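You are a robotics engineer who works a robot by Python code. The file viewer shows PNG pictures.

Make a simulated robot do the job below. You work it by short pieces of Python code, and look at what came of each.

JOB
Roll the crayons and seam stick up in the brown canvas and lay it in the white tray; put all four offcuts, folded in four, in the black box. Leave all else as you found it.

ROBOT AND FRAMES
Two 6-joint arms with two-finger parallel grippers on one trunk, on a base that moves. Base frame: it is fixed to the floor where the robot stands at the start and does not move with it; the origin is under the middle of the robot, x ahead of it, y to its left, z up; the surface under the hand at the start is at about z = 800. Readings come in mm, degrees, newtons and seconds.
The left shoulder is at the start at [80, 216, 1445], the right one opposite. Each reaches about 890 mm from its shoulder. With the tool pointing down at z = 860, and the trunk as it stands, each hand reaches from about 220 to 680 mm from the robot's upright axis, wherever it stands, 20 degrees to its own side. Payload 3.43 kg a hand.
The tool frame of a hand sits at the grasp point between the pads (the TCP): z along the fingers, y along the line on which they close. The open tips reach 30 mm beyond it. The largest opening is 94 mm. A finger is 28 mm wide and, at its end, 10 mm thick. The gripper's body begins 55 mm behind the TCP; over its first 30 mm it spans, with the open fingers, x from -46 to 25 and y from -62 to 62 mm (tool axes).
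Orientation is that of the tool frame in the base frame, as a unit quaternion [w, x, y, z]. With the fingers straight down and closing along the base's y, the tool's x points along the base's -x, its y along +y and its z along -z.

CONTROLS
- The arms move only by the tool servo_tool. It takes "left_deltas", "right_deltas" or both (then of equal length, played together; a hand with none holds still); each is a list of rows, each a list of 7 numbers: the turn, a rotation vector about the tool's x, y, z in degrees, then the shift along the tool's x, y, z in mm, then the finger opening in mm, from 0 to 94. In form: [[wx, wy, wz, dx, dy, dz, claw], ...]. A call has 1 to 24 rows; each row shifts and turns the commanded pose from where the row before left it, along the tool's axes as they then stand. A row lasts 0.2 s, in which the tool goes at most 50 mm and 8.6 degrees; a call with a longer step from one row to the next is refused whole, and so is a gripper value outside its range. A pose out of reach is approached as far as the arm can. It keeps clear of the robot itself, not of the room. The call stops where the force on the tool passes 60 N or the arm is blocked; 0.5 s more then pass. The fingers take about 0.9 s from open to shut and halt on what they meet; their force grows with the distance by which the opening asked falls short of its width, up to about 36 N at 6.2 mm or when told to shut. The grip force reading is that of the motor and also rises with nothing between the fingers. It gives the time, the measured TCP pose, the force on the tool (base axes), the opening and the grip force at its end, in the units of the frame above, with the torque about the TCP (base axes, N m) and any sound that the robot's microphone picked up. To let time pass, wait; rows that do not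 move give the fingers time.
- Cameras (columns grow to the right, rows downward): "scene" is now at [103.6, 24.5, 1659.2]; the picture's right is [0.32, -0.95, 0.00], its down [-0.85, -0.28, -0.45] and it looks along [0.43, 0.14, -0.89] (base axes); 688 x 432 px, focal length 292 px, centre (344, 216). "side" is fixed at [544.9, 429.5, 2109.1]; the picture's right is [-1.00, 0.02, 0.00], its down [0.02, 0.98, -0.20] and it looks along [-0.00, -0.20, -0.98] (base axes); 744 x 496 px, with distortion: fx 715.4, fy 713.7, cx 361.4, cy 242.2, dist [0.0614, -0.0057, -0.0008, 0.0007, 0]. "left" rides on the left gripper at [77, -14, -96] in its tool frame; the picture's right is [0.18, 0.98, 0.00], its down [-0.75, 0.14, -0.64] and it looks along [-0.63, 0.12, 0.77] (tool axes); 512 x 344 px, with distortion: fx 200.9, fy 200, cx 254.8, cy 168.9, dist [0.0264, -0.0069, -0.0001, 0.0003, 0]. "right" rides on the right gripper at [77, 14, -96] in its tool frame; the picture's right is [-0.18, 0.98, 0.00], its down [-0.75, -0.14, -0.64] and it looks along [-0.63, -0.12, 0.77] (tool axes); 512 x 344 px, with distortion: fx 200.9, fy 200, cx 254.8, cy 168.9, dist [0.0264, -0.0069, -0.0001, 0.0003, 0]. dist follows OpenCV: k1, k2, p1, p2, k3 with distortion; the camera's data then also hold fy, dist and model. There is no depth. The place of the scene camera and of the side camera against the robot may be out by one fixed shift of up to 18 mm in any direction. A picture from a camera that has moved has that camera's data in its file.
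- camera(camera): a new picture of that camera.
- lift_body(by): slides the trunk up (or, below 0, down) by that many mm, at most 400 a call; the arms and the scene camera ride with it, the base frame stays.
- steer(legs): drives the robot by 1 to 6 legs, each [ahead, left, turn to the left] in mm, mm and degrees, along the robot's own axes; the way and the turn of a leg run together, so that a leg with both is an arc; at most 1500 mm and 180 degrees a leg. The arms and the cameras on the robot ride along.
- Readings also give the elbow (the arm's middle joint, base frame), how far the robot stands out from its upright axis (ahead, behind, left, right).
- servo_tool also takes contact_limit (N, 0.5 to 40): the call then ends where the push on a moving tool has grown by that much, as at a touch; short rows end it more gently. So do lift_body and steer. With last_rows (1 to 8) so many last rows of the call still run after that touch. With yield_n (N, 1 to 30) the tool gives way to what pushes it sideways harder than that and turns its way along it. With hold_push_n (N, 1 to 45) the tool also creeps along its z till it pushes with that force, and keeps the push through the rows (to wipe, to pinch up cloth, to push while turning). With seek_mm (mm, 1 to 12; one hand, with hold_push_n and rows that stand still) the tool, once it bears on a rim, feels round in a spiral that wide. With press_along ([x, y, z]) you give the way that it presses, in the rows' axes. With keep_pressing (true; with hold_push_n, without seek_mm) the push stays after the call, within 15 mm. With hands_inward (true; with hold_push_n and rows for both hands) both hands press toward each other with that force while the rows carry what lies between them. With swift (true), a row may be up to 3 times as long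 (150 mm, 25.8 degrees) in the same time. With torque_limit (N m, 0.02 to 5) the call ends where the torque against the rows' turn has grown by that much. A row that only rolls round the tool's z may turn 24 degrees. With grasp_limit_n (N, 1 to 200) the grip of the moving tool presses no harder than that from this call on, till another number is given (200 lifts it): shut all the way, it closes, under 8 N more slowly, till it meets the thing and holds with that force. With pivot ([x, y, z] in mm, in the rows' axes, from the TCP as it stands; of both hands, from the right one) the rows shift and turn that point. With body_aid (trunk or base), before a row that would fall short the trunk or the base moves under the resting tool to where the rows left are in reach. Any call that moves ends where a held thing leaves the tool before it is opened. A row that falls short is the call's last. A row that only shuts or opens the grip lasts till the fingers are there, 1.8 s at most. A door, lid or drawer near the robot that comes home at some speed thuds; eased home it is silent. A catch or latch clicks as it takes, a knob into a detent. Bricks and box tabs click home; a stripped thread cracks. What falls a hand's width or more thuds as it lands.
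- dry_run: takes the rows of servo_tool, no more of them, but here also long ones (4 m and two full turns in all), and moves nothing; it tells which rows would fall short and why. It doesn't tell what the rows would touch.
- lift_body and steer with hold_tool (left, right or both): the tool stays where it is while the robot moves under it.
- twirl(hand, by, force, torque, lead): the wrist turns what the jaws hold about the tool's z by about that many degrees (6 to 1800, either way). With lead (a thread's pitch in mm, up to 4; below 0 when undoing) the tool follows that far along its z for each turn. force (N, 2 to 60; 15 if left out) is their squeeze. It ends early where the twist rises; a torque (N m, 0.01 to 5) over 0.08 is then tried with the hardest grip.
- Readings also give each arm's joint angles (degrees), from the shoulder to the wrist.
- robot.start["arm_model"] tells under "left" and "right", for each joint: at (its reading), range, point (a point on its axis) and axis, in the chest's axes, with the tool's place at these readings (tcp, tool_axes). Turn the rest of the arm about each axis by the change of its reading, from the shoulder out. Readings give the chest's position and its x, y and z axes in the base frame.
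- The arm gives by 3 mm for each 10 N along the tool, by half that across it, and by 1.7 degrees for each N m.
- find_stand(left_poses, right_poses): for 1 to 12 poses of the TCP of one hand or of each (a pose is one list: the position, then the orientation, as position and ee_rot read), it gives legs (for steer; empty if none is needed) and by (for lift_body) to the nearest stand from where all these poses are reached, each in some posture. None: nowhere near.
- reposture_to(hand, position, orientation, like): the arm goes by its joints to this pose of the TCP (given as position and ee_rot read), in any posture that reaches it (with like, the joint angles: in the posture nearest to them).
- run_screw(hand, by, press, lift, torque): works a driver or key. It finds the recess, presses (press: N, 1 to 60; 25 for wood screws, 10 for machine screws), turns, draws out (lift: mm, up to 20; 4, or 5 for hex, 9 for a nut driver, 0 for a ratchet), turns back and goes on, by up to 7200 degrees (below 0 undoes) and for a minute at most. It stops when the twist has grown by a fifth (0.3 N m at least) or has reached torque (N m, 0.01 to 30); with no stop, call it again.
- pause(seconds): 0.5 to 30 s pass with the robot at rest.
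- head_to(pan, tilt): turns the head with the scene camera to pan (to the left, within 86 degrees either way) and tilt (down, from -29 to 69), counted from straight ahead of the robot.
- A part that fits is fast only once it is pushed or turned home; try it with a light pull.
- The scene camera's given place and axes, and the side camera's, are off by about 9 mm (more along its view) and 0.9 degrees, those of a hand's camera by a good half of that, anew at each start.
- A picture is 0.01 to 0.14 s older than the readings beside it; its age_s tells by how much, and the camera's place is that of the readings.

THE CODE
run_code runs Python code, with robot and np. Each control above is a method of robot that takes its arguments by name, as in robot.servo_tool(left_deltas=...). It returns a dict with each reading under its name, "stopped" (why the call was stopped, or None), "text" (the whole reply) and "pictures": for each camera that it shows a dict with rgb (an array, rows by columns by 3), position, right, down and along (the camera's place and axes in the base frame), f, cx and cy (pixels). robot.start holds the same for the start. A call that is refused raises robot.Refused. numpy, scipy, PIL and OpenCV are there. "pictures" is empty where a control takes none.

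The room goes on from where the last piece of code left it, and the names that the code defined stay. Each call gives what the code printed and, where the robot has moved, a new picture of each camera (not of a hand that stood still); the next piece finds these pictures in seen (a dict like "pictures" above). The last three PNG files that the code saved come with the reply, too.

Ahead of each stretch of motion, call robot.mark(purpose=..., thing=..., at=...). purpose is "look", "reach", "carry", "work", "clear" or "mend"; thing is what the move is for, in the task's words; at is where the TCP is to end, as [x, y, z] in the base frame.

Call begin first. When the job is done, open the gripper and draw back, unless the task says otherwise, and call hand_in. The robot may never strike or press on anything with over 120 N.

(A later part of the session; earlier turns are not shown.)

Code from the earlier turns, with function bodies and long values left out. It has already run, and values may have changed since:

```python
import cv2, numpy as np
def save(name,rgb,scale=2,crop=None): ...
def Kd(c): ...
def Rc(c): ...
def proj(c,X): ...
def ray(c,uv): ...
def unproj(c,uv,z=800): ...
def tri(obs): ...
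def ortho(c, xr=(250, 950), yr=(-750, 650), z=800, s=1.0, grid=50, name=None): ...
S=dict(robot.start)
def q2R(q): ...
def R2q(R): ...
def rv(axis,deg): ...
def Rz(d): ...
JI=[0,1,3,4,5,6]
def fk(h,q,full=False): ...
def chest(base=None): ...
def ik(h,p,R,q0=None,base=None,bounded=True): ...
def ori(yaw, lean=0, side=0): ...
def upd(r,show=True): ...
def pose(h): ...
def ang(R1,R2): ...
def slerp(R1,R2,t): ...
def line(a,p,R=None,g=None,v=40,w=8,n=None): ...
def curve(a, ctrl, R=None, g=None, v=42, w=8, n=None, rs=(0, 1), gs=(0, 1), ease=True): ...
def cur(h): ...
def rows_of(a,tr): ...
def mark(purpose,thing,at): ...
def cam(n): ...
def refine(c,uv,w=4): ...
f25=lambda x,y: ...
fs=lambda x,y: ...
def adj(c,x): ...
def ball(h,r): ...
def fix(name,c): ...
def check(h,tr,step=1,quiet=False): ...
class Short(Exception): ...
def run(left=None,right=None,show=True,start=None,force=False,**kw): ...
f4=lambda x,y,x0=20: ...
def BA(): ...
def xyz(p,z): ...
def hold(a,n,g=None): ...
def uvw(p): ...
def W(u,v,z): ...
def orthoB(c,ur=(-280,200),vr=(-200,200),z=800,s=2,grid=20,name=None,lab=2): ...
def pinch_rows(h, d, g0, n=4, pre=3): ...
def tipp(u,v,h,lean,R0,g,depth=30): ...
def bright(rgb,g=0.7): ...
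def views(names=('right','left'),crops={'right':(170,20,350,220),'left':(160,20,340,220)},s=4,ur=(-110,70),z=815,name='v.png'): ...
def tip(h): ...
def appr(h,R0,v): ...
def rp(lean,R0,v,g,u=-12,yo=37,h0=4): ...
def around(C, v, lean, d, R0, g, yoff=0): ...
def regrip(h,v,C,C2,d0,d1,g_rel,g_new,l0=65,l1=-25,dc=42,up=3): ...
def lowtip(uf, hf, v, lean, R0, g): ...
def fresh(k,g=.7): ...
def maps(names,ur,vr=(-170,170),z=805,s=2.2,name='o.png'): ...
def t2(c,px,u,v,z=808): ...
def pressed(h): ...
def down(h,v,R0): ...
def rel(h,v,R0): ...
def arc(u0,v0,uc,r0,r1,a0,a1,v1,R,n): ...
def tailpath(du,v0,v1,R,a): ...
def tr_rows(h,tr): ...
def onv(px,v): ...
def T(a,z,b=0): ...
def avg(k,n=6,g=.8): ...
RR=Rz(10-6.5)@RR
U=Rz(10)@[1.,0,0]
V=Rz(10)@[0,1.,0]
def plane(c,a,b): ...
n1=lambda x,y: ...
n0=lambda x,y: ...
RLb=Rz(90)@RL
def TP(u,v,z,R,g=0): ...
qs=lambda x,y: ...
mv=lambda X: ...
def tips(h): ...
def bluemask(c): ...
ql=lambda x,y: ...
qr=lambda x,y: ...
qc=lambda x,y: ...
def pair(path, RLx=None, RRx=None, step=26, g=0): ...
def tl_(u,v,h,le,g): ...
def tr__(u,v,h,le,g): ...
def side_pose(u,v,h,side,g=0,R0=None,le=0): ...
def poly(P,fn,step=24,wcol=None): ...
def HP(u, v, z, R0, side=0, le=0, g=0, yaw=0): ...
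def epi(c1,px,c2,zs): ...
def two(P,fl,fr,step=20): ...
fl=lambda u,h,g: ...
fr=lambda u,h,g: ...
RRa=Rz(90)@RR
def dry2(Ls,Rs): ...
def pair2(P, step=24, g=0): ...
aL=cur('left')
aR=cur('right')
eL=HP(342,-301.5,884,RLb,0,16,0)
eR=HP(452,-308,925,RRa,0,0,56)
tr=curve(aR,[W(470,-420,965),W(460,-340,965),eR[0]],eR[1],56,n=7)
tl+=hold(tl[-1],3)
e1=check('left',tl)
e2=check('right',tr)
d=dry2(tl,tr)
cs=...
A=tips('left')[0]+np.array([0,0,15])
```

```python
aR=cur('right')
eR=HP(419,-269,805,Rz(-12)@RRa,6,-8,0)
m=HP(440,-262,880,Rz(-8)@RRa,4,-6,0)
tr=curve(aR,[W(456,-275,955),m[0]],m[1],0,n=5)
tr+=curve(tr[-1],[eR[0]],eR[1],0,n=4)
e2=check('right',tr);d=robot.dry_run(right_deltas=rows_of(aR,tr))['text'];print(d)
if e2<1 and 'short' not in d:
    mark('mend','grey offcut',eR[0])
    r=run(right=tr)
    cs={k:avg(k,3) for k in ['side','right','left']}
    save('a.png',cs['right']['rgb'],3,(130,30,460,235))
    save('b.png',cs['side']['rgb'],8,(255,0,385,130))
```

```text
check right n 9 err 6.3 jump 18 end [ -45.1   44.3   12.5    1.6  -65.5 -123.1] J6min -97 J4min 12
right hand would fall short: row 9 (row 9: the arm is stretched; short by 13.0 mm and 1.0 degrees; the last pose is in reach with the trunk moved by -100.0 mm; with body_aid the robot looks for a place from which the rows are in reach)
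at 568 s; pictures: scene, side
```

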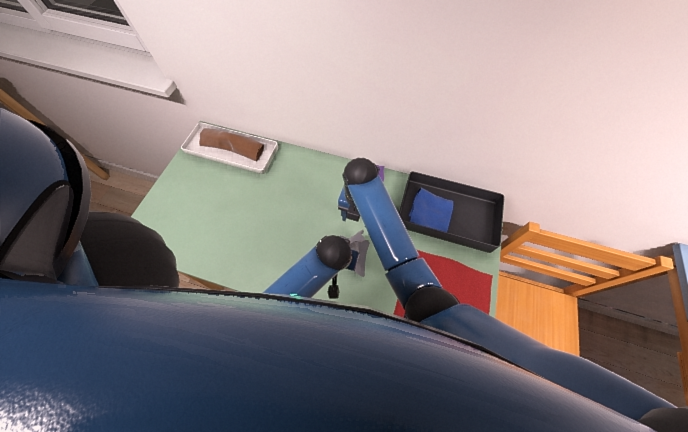

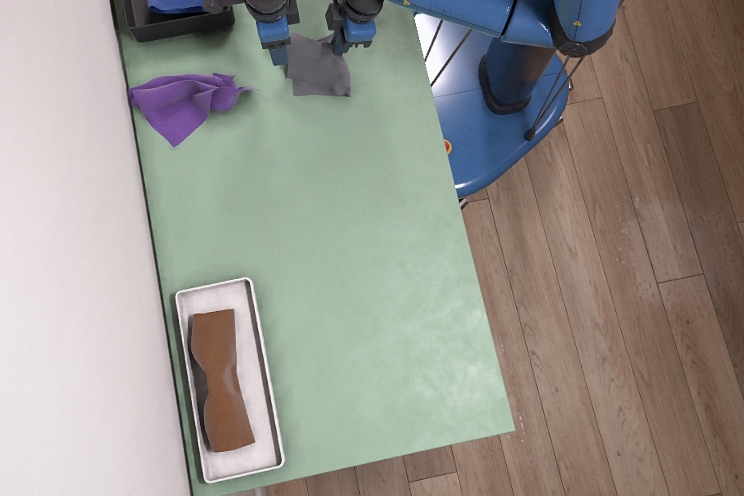

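```python
aR=cur('right')
m=HP(421,-267,925,Rz(-12)@RRa,5,-7,0)
tr=curve(aR,[m[0]],m[1],0,n=4)
e2=check('right',tr);d=robot.dry_run(right_deltas=rows_of(aR,tr))['text'];print(d)
b=[S['chest position'][0],S['chest position'][1],10.2,S['chest position'][2]-105]
for e in (HP(419,-269,802,Rz(-12)@RRa,5,-7,0),HP(430,-172,802,RRa,0,0,0),HP(430,-172,802,RRa,-8,0,0)):
    q,er=ik('right',e[0],e[1],None,b);print(q[JI],er)
if e2<1 and 'short' not in d:
    mark('mend','grey offcut',m[0]-[0,0,105])
    r=run(right=tr,show=False)
    upd(robot.lift_body(by=-105,hold_tool='left'))
    print(tip('left'),tip('right'),S['chest position'])
    cs={k:avg(k,3) for k in ['side','right','left']}
    save('a.png',cs['right']['rgb'],3,(130,30,460,235))
    maps(['side','right'],(290,500),(-420,-140),z=802,s=2.4)
```

```text
check right n 4 err 0.0 jump 5 end [ -45.1   29.6   62.6    1.5 -100.7 -122.3] J6min -101 J4min 63
every row is in reach
[ -45.1   29.3   59.8    1.5  -97.6 -122.3] 1.3588786976009519e-12
[ -51.7   40.9   40.     0.   -80.9 -128.1] 2.1439999843188159e-10
[ -49.6   34.    52.     5.2  -79.9 -130.8] 4.634445524441089e-13
t=570.7 stop=None
  left p=[ 548.1 -185.1  913.5] F=[-1.5 -0.6  0.2] open=2.7 gf=35.9
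  right p=[ 631.2 -133.1  903.8] F=[ 0.1 -0.2  1.6] open=0.0 gf=28.0
   > left hand out of reach, approached as far as the arm can: row 1
[ 342.2 -301.6   84.7] [ 421.  -267.4   74.1] [234.3, -348.1, 1426.0]
at 571 s; pictures: scene, right, side, a.png, o.png
```

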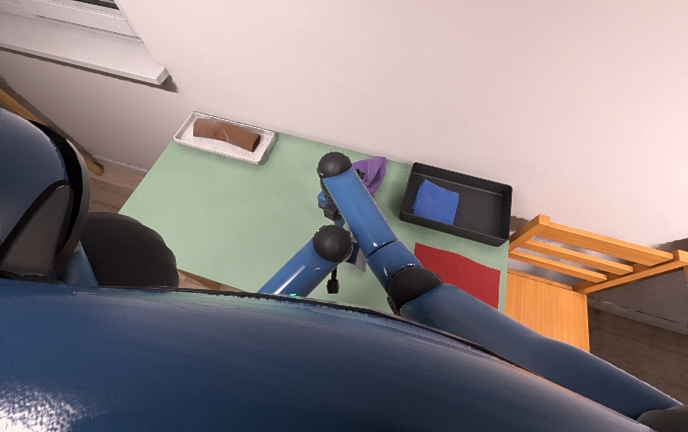

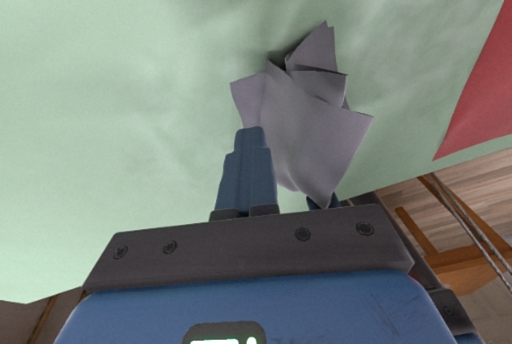

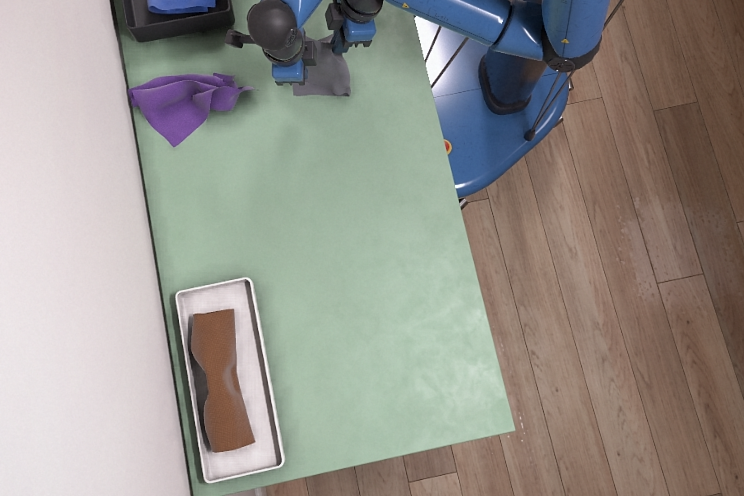

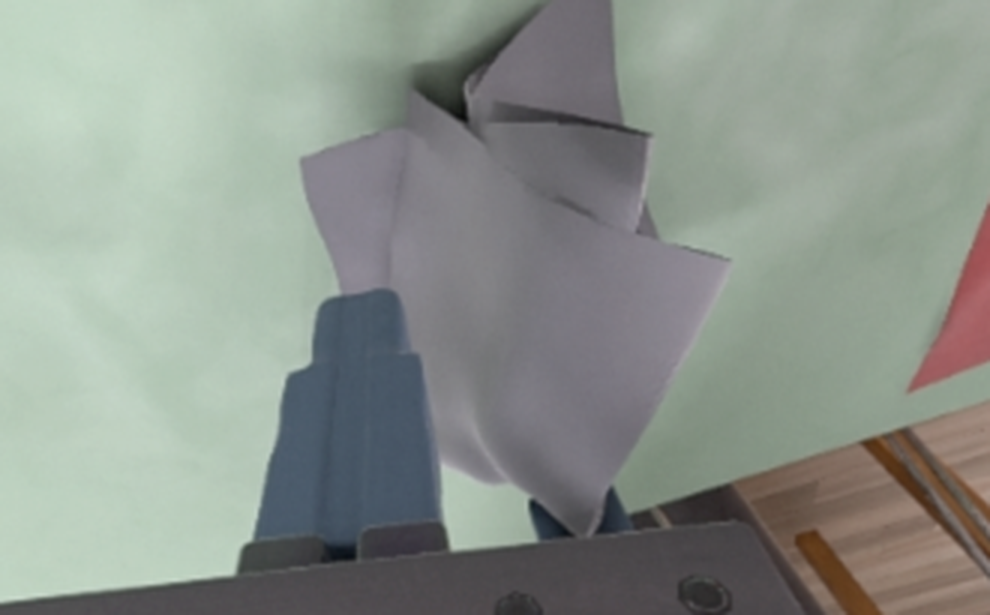

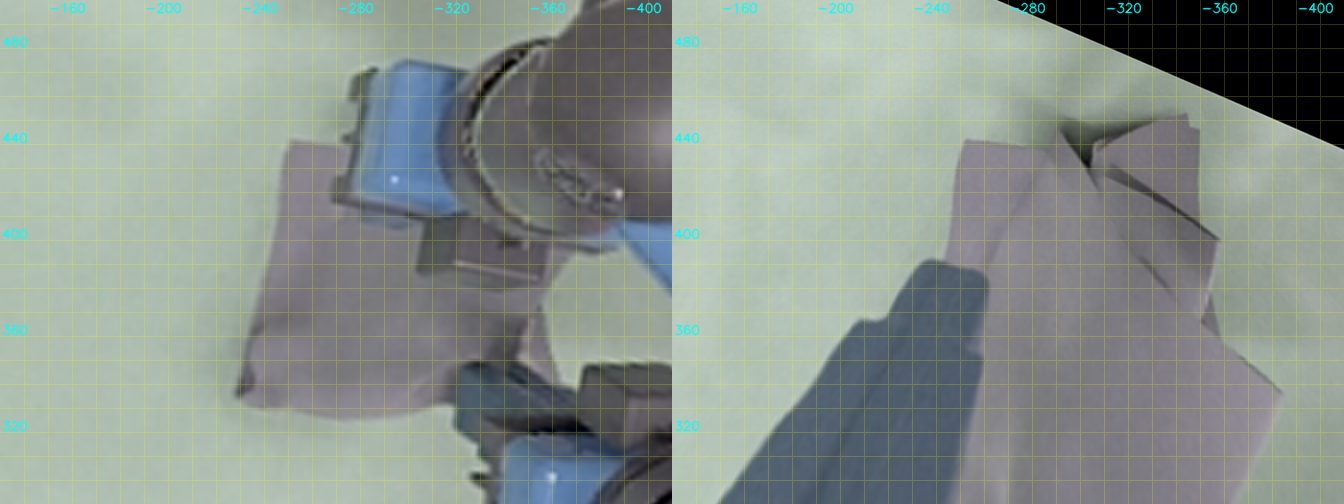

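```python
aR=cur('right');aL=cur('left')
print(S['left_joint angles'],S['right_joint angles'],S['left_elbow'] if 'left_elbow' in S else [k for k in S if 'elbow' in k])
for e in (HP(419,-269,803,Rz(-12)@RRa,5,-7,0),HP(421,-269,803,Rz(-12)@RRa,5,-12,0),HP(419,-269,803,Rz(-12)@RRa,0,-4,0)):
    t=curve(aR,[e[0]],e[1],0,n=5)
    print(check('right',t),robot.dry_run(right_deltas=rows_of(aR,t))['text'])
for e in (HP(342,-301.5,890,RLb,0,16,0),HP(342,-301.5,900,RLb,0,16,0),HP(342,-301.5,870,RLb,0,16,0),HP(342,-301.5,870,RLb,0,10,0)):
    print(robot.dry_run(left_deltas=rows_of(aL,[e]))['text'])
for e in (HP(430,-172,802,RRa,0,0,0),HP(430,-172,802,RRa,-8,0,0),HP(430,-172,802,RRa,-15,0,0)):
    q,er=ik('right',e[0],e[1]);print(q[JI],er)
```

```text
[-29.0, -19.9, 0.0, 123.3, -7.9, -89.2, 28.2] [-45.1, 29.4, 0.0, 63.3, 1.5, -101.1, -122.4] [191.0, -93.0, 1073.0]
check right n 5 err 0.0 jump 4 end [ -45.1   32.3   45.4    1.5  -86.1 -122.6] J6min -99 J4min 45
4.4831318908762766e-10 right hand would fall short: row 2, 3, 4, 5 (row 2: the arm would meet the other arm; short by 10.0 mm and 0.0 degrees; the last pose is in reach with the trunk moved by -100.0 mm; with body_aid the robot looks for a place from which the rows are in reach)
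check right n 5 err 0.0 jump 7 end [ -43.4   37.6   35.1    4.7  -84.9 -124.8] J6min -99 J4min 35
5.882616757559407e-10 every row is in reach
check right n 5 err 0.0 jump 4 end [ -44.5   26.5   55.5    2.8  -84.9 -123.7] J6min -99 J4min 56
4.4140041130897256e-13 right hand would fall short: row 3, 4, 5 (row 3: the arm would meet the other arm; short by 18.0 mm and 1.0 degrees; the last pose is in reach with the trunk moved by -50.0 mm; with body_aid the robot looks for a place from which the rows are in reach)
every row is in reach
left hand would fall short: row 1 (row 1: the arm would meet the other arm; short by 8.0 mm and 0.0 degrees; the last pose is in reach with the trunk moved by 50.0 mm; with body_aid the robot looks for a place from which the rows are in reach)
every row is in reach
left hand would fall short: row 1 (row 1: the arm would meet the other arm; short by 12.0 mm and 5.0 degrees; the last pose is in reach with the trunk moved by 50.0 mm; with body_aid the robot looks for a place from which the rows are in reach)
[ -51.8   49.8   12.5   -0.   -61.1 -128.1] 6.591849600029988
[ -49.7   39.    33.     5.6  -66.  -132.2] 3.1770019236701234e-10
[ -47.7   32.7   43.3   11.   -65.3 -135.8] 3.066675136191959e-12
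at 571 s; pictures: scene, side
```

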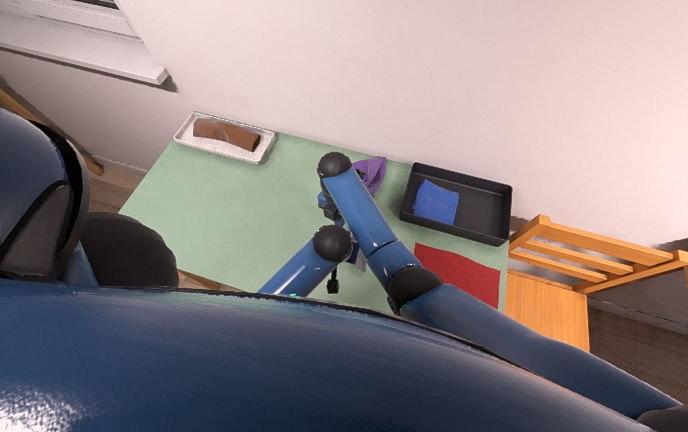

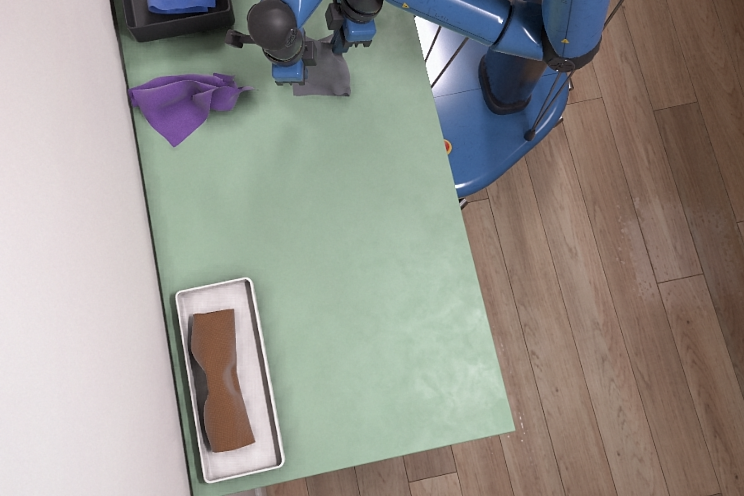

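```python
aR=cur('right');aL=cur('left')
eR=HP(338,-378,835,RR,-35,0,0)
m=HP(440,-345,925,Rz(50)@RR,-12,-3,0)
tr=curve(aR,[W(440,-270,950),m[0]],m[1],0,n=5)
tr+=curve(tr[-1],[W(420,-440,935),eR[0]],eR[1],0,n=9)
x=np.array(rows_of(aR,tr));print(np.linalg.norm(x[:,:3],axis=1).max())
e2=check('right',tr);d=robot.dry_run(right_deltas=rows_of(aR,tr))['text'];print(d)
eL=HP(340,-284,853,RLb,0,5,0)
tl=hold(aL,7)+curve(aL,[eL[0]],eL[1],0,n=7)
if e2<1 and 'short' not in d:
    mark('mend','grey offcut',eR[0])
    r=run(left=tl,right=tr)
    cs={k:avg(k,3) for k in ['side','right','left']}
    save('a.png',cs['right']['rgb'],2.4)
    save('b.png',cs['left']['rgb'],3,(80,25,400,215))
    maps(['side','left'],(290,500),(-440,-160),z=802,s=2.4)
```

```text
6.360071807029782
check right n 14 err 0.0 jump 8 end [-22.8 -11.2 101.4  32.8 -77.3 -70.8] J6min -106 J4min 69
every row is in reach
t=574.0 stop=None
  left p=[ 547.8 -167.3  882.1] F=[-2.   0.   0.4] open=2.7 gf=36.7
  right p=[ 567.8 -276.6  858.4] F=[0.8 1.7 0.7] open=0.0 gf=27.8
   > left joints allow a turn about the tool's z of: [190.0, -150.0]
   > right joints allow a turn about the tool's z of: [240.0, -100.0]
  err left [-0.8 -0.2 -0.8] 0.3 deg
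  err right [-0.7 -0.1 -1.2] 0.2 deg
at 574 s; pictures: scene, right, left, side, a.png, b.png, o.png
```

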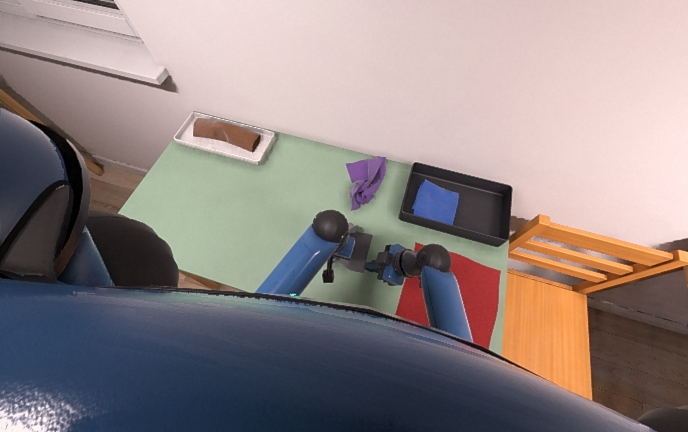

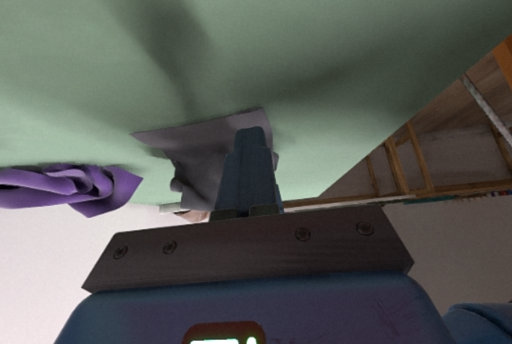

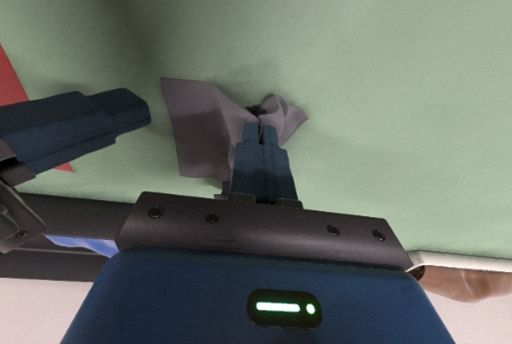

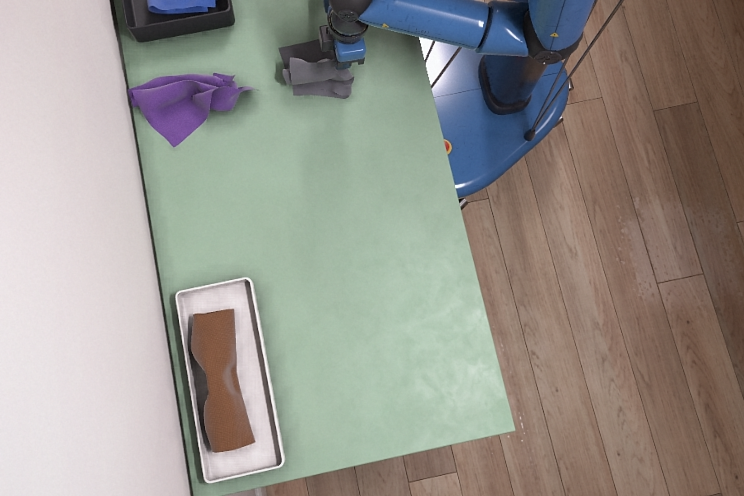

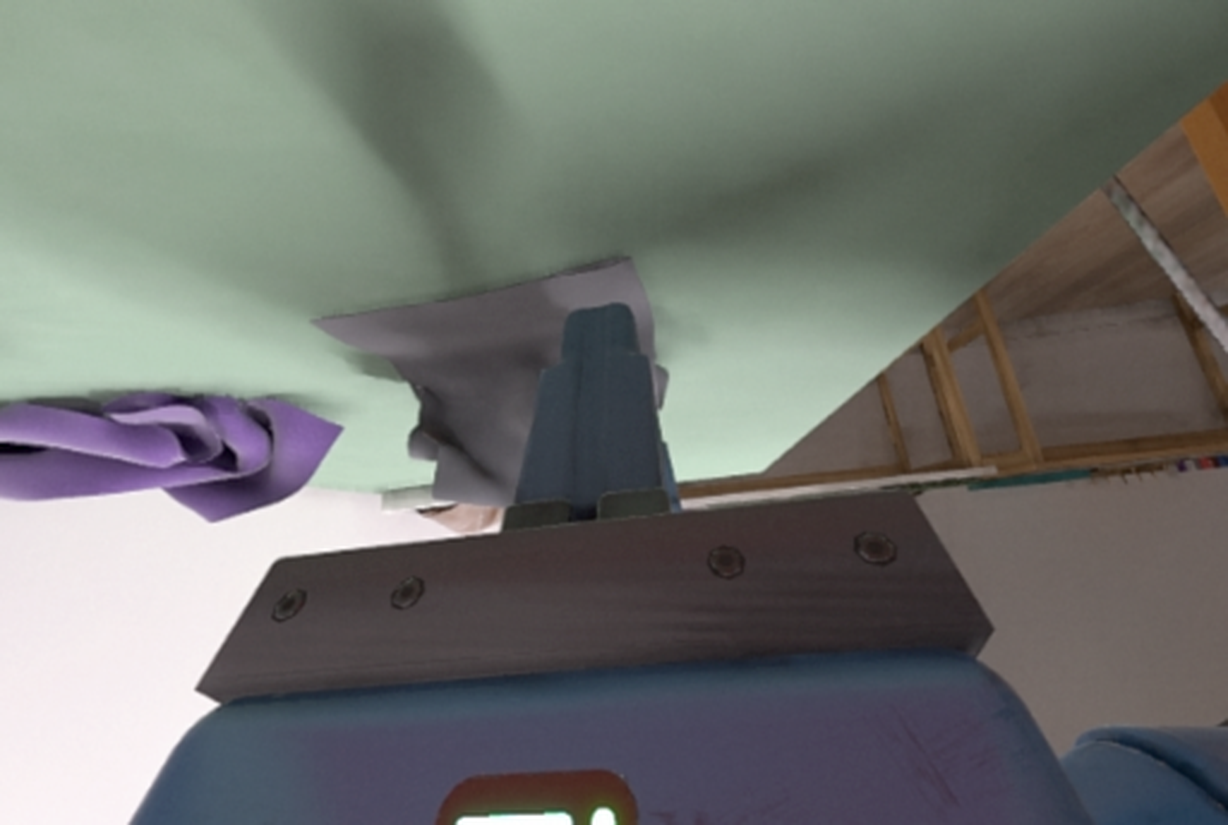

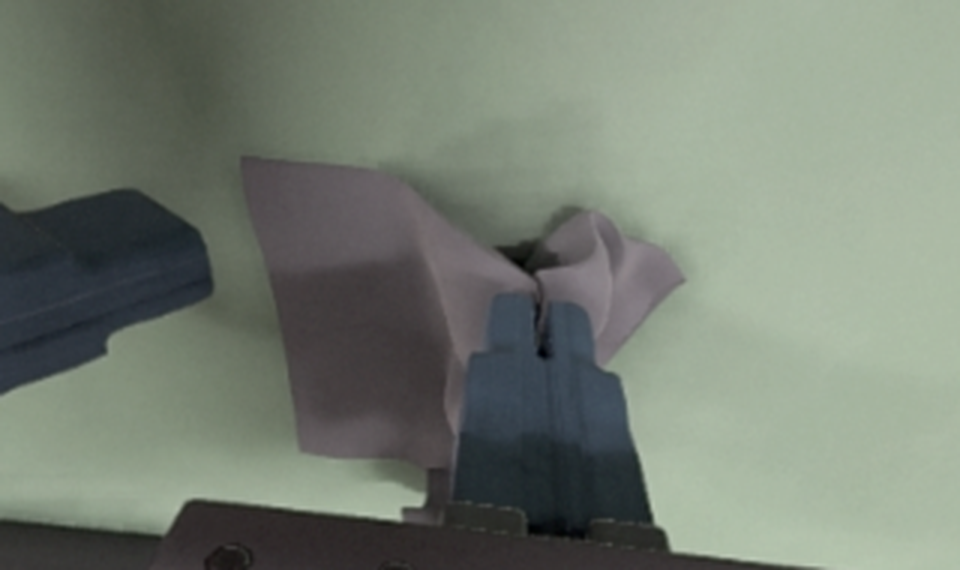

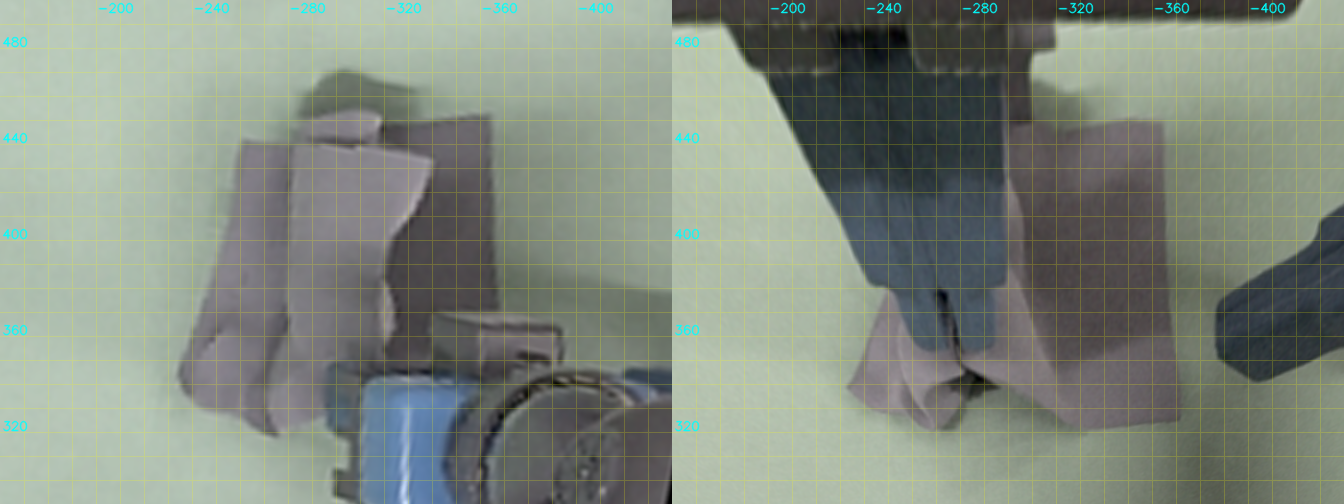

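```python
aR=cur('right')
e=HP(335,-351,812,RR,-40,0,0)
tr=curve(aR,[e[0]],e[1],0,n=3)
d=robot.dry_run(right_deltas=rows_of(aR,tr+[HP(335,-351,806,RR,-40,0,0)]))['text'];print(d)
if 'short' not in d:
    mark('mend','grey offcut',e[0])
    run(right=tr,show=False)
    a=cur('right');dn=[float(x) for x in a[1].T@np.array([0,0,-1.])]
    r=run(right=hold(a,4),hold_push_n=6,press_along=dn)
    print(tip('right'))
    save('b.png',avg('left',2)['rgb'],3,(80,25,400,215))
```

```text
every row is in reach
t=576.3 stop=None
  left p=[ 547.8 -167.5  882.4] F=[-2.2  0.   0.3] open=2.7 gf=36.0
  right p=[ 561.9 -253.2  833.3] F=[-0.8  1.4  3.2] open=0.0 gf=27.6
   > right joints allow a turn about the tool's z of: [240.0, -90.0]
  err right [ 0.2  0.1 -1.7] 0.1 deg
[ 335.6 -351.9   10.3]
at 576 s; pictures: scene, right, side, b.png
```

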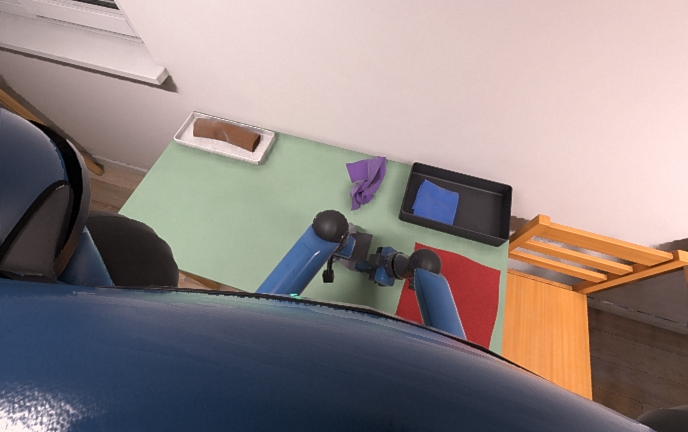

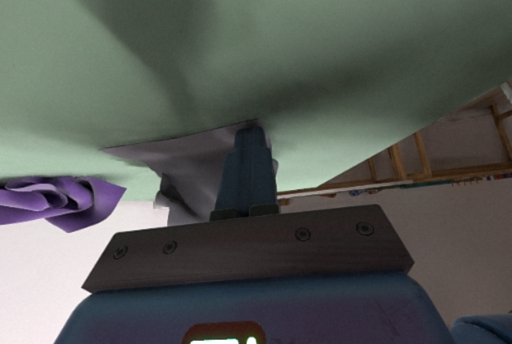

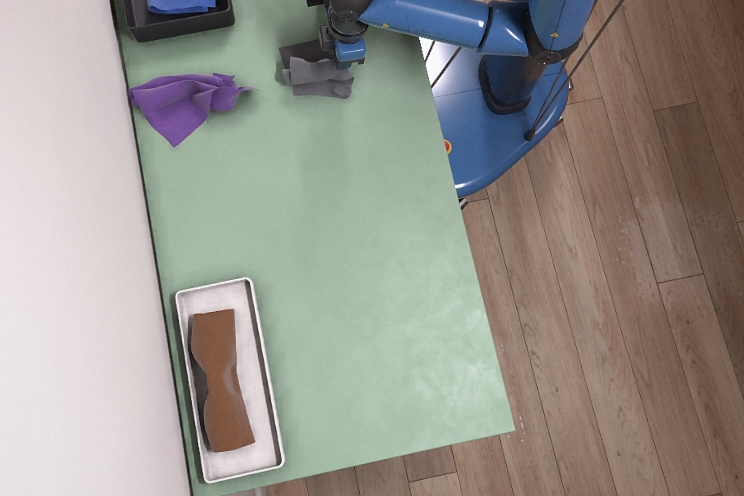

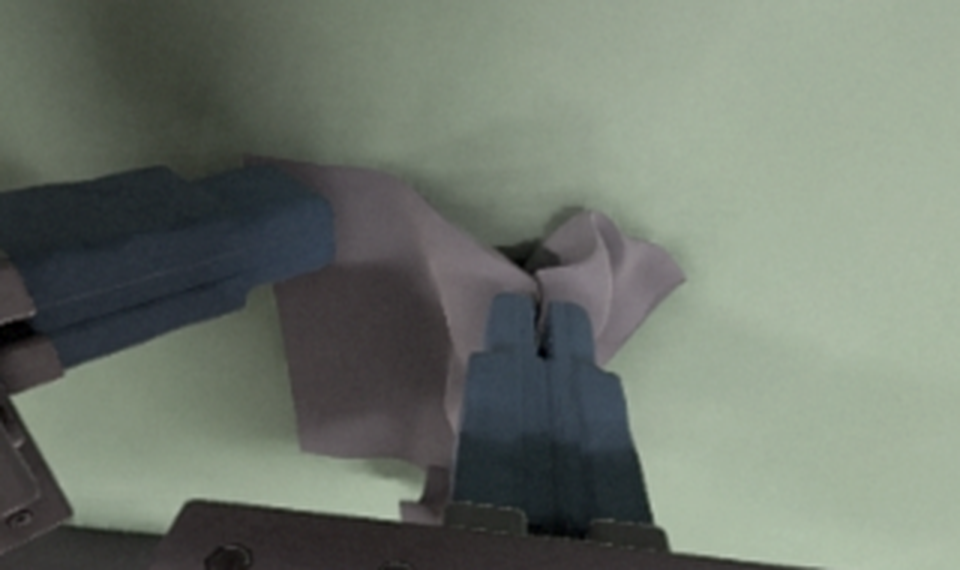

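```python
n=8;tl=[];tr=[]
for s in np.arange(1,n+1)/n:
    tr.append(HP(335.5,-352-85*s,808.4,RR,-40,0,0))
    tl.append(HP(340-s,-284-64*s,853-37*s**1.5,RLb,0,5*(1-s),0))
tr=[HP(335.5,-352,808.6,RR,-40,0,0)]+tr;tl=[cur('left')]+tl
e1=check('left',tl);e2=check('right',tr)
mark('mend','grey offcut',tr[-1][0])
r=run(left=tl,right=tr,start={'right':pressed('right')})
cs={k:avg(k,3) for k in ['side','right','left']}
save('a.png',cs['right']['rgb'],4,(90,90,330,230))
save('b.png',cs['left']['rgb'],3,(60,25,440,215))
maps(['side','left'],(290,500),(-480,-190),z=802,s=2.4)
```

```text
check left n 9 err 0.0 jump 2 end [-30.7  -7.9 102.5   0.  -94.6  30.6] J6min -96 J4min 102
check right n 9 err 0.0 jump 2 end [ -7.6 -13.5  96.2  40.4 -79.5 -88.8] J6min -79 J4min 93
t=578.5 stop=None
  left p=[ 561.1 -230.   845.5] F=[-2.5  0.   1. ] open=2.7 gf=36.0
  right p=[ 576.5 -335.5  833.1] F=[-1.3  3.3  5.8] open=0.0 gf=28.5
   > left joints allow a turn about the tool's z of: [200.0, -140.0]
   > right joints allow a turn about the tool's z of: [260.0, -80.0]
  err left [-0.2 -0.2 -0.5] 0.0 deg
  err right [-0.1  1.6  1.7] 0.1 deg
at 579 s; pictures: scene, right, left, side, a.png, b.png, o.png
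```

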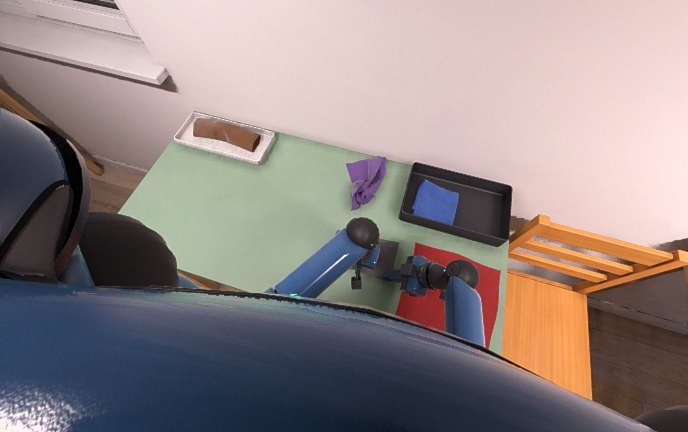

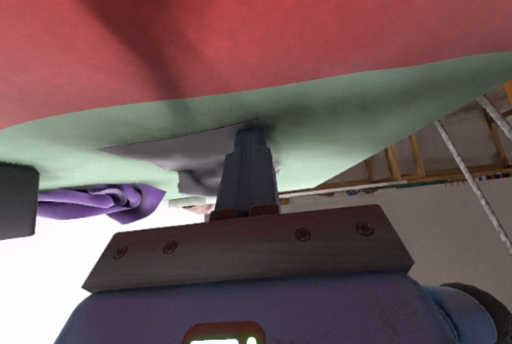

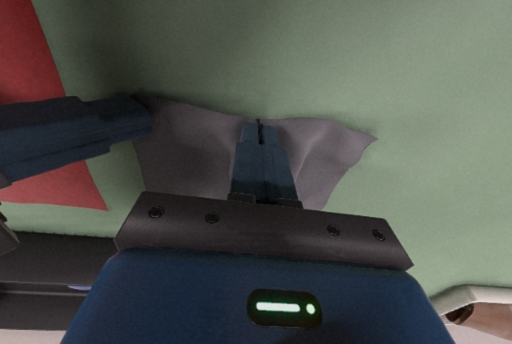

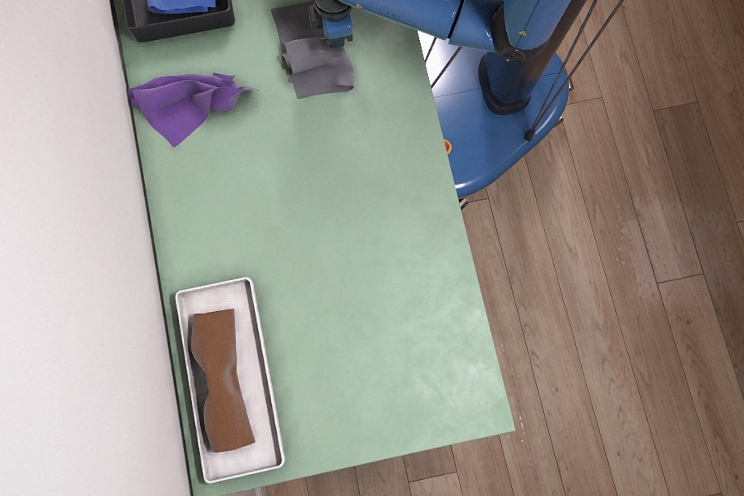

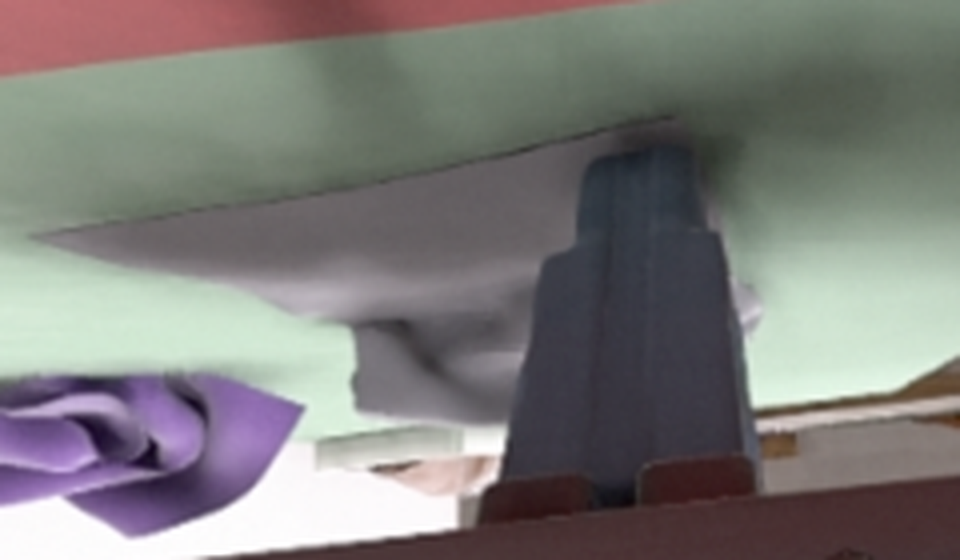

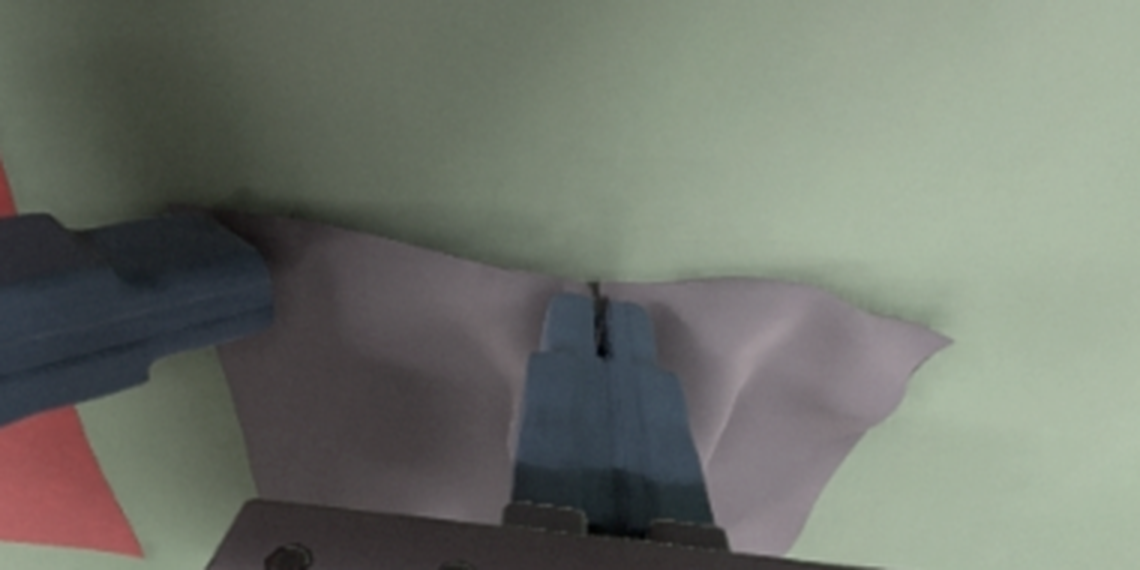

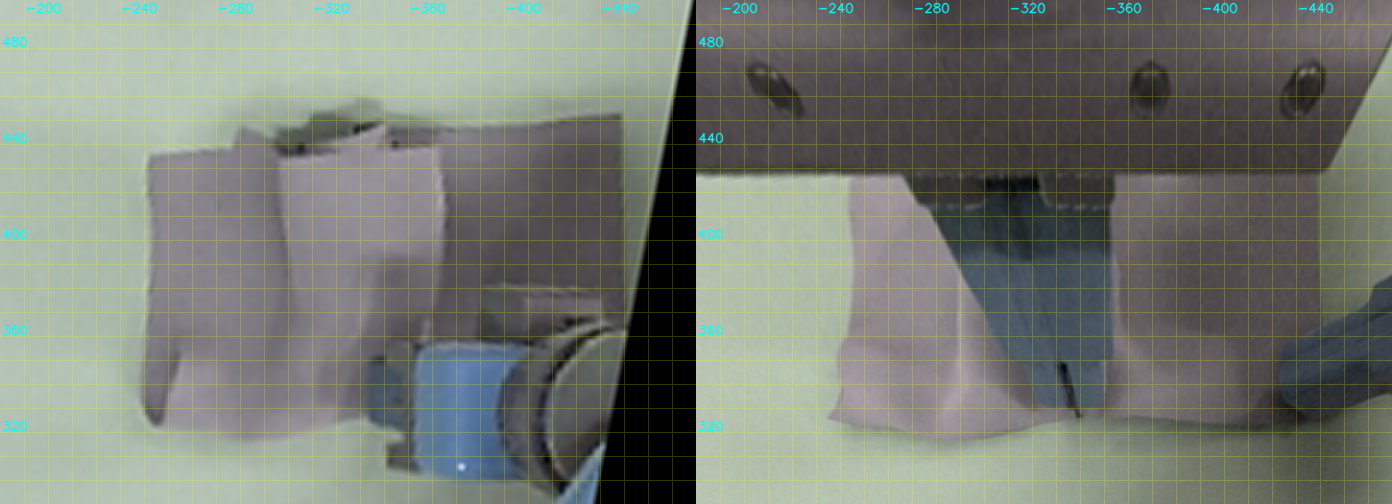

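```python
aL=cur('left')
t=[HP(339,-348,810,RLb,0,0,0),HP(339,-348,808,RLb,0,0,22),HP(339,-348,808,RLb,0,0,24),HP(339,-348,822,RLb,0,0,26),HP(341,-347,848,RLb,0,0,28)]
e=HP(421,-271,816,RLb,2,0,30)
t+=curve(t[-1],[W(360,-320,900),W(421,-271,890),e[0]],e[1],30,n=6)
e1=check('left',t);d=robot.dry_run(left_deltas=rows_of(aL,t))['text'];print(d)
if e1<1 and 'short' not in d:
    mark('mend','grey offcut',e[0])
    r=run(left=t)
    cs={k:avg(k,4) for k in ['side','right','left']}
    save('a.png',cs['left']['rgb'],2.4)
    maps(['side','left'],(290,500),(-480,-190),z=802,s=2.4)
```

```text
check left n 11 err 0.0 jump 5 end [-11.7  -0.6  94.9   2.  -94.   11.7] J6min -102 J4min 95
every row is in reach
t=581.4 stop=None
  left p=[ 628.5 -138.   846.1] F=[-1.5  0.5  1.7] open=28.7 gf=0.1
  right p=[ 576.4 -335.5  833.2] F=[-1.   2.8  5.8] open=0.0 gf=27.9
   > left joints allow a turn about the tool's z of: [180.0, -160.0]
  err left [0.  0.7 0.1] 0.3 deg
at 581 s; pictures: scene, left, side, a.png, o.png
```

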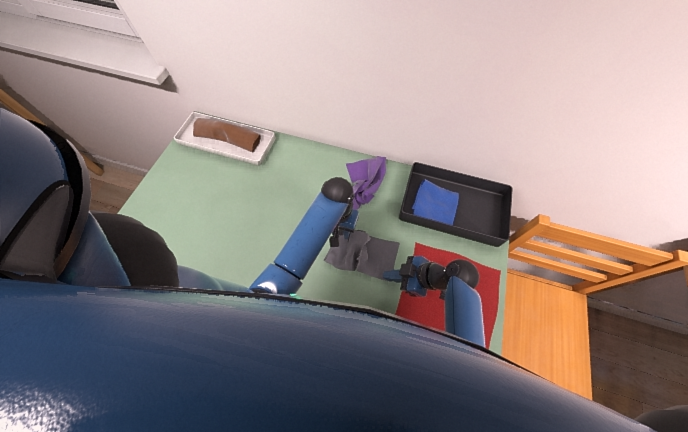

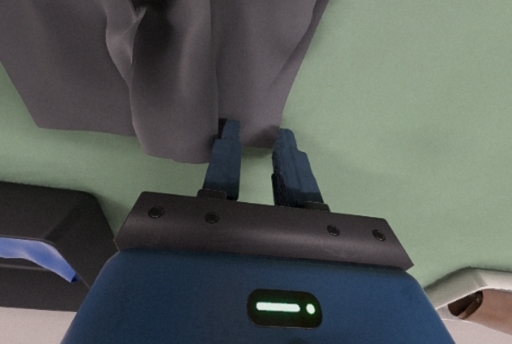

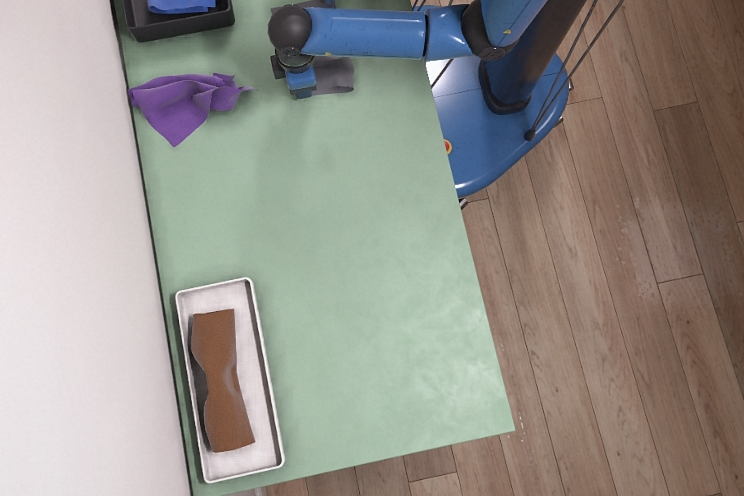

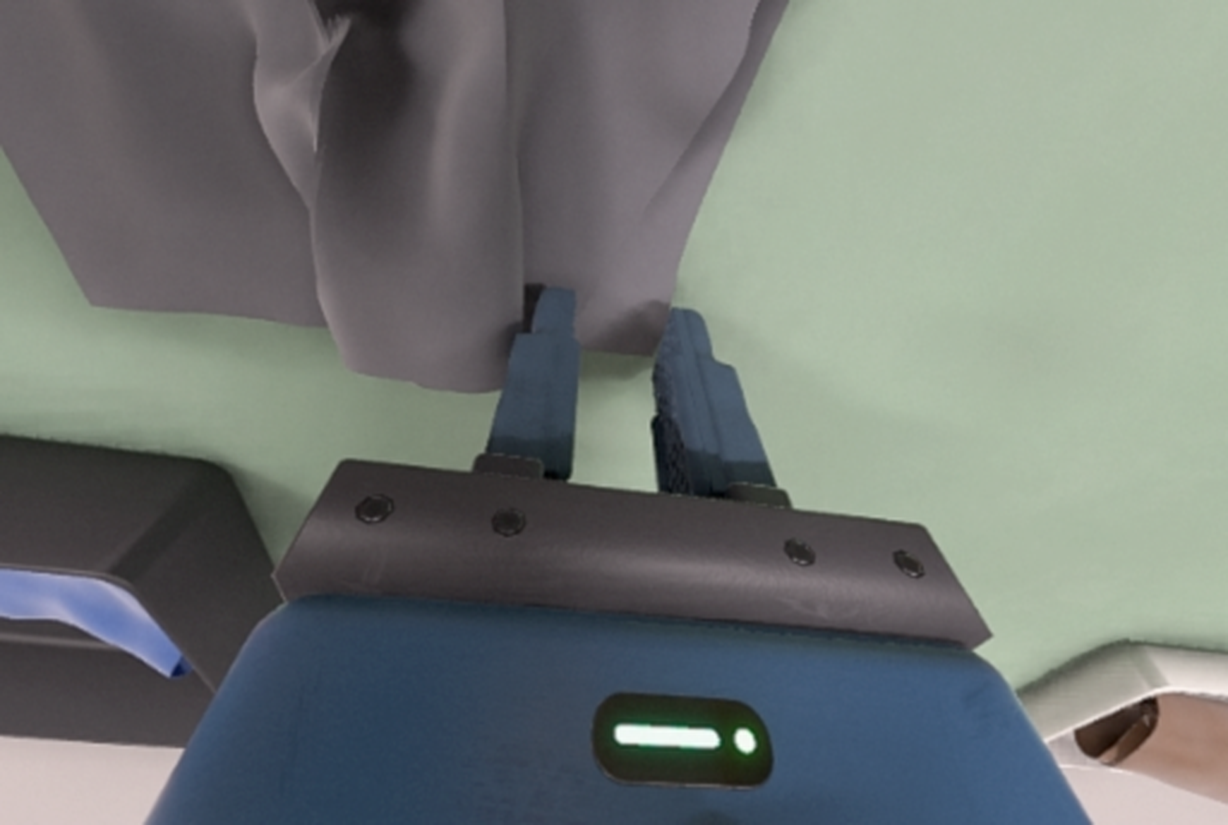

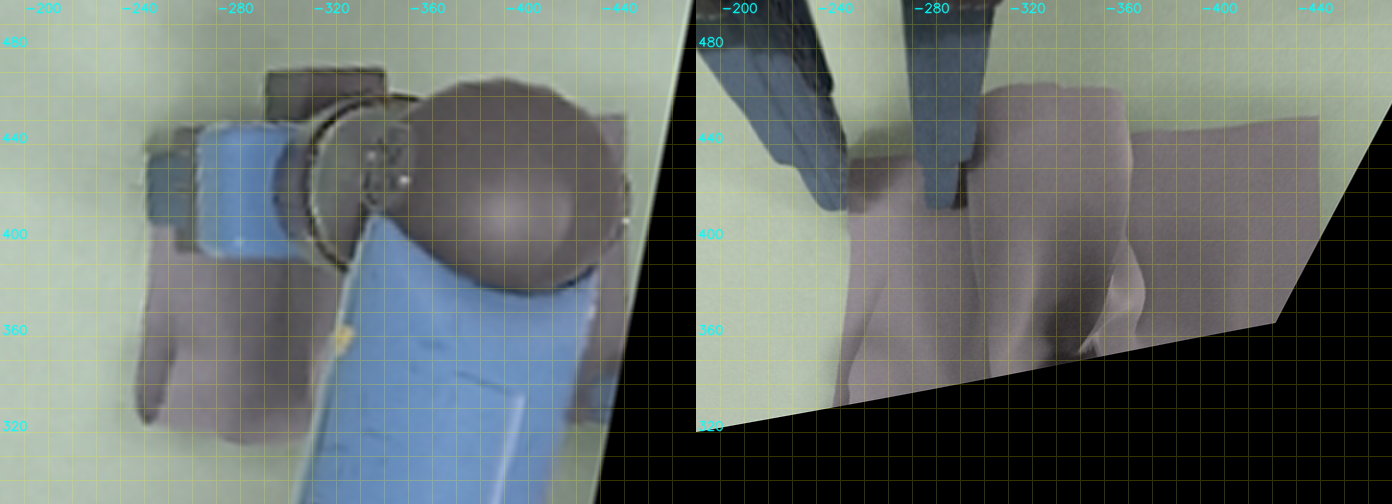

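```python
e=HP(421,-274,803.5,RLb,2,0,29)
mark('mend','grey offcut',e[0])
run(left=line(cur('left'),e[0],e[1],29,n=2),show=False)
p,R,_=cur('left');t=[(p,R,29)]*3
gs=[23,17,11,5,5,5]
for i,g in enumerate(gs): t.append((p+V*12*np.clip(i/4,0,1)-U*2*np.clip(i/4,0,1),R,g))
r=run(left=t,hold_push_n=5)
print(tip('left'))
cs={k:avg(k,4) for k in ['left','right']}
save('a.png',cs['left']['rgb'],2.4)
maps(['side','left'],(290,500),(-480,-190),z=802,s=2.4)
```

```text
t=584.8 stop=None
  left p=[ 625.5 -130.9  831.4] F=[-0.6 -1.9  4.8] open=5.1 gf=0.0
  right p=[ 576.3 -335.8  833.1] F=[-1.2  2.6  5.8] open=0.0 gf=28.3
   > left joints allow a turn about the tool's z of: [180.0, -160.0]
  err left [ 1.5 -0.9 -1.8] 0.3 deg
[ 419.5 -262.7    1.4]
at 585 s; pictures: scene, left, side, a.png, o.png
```

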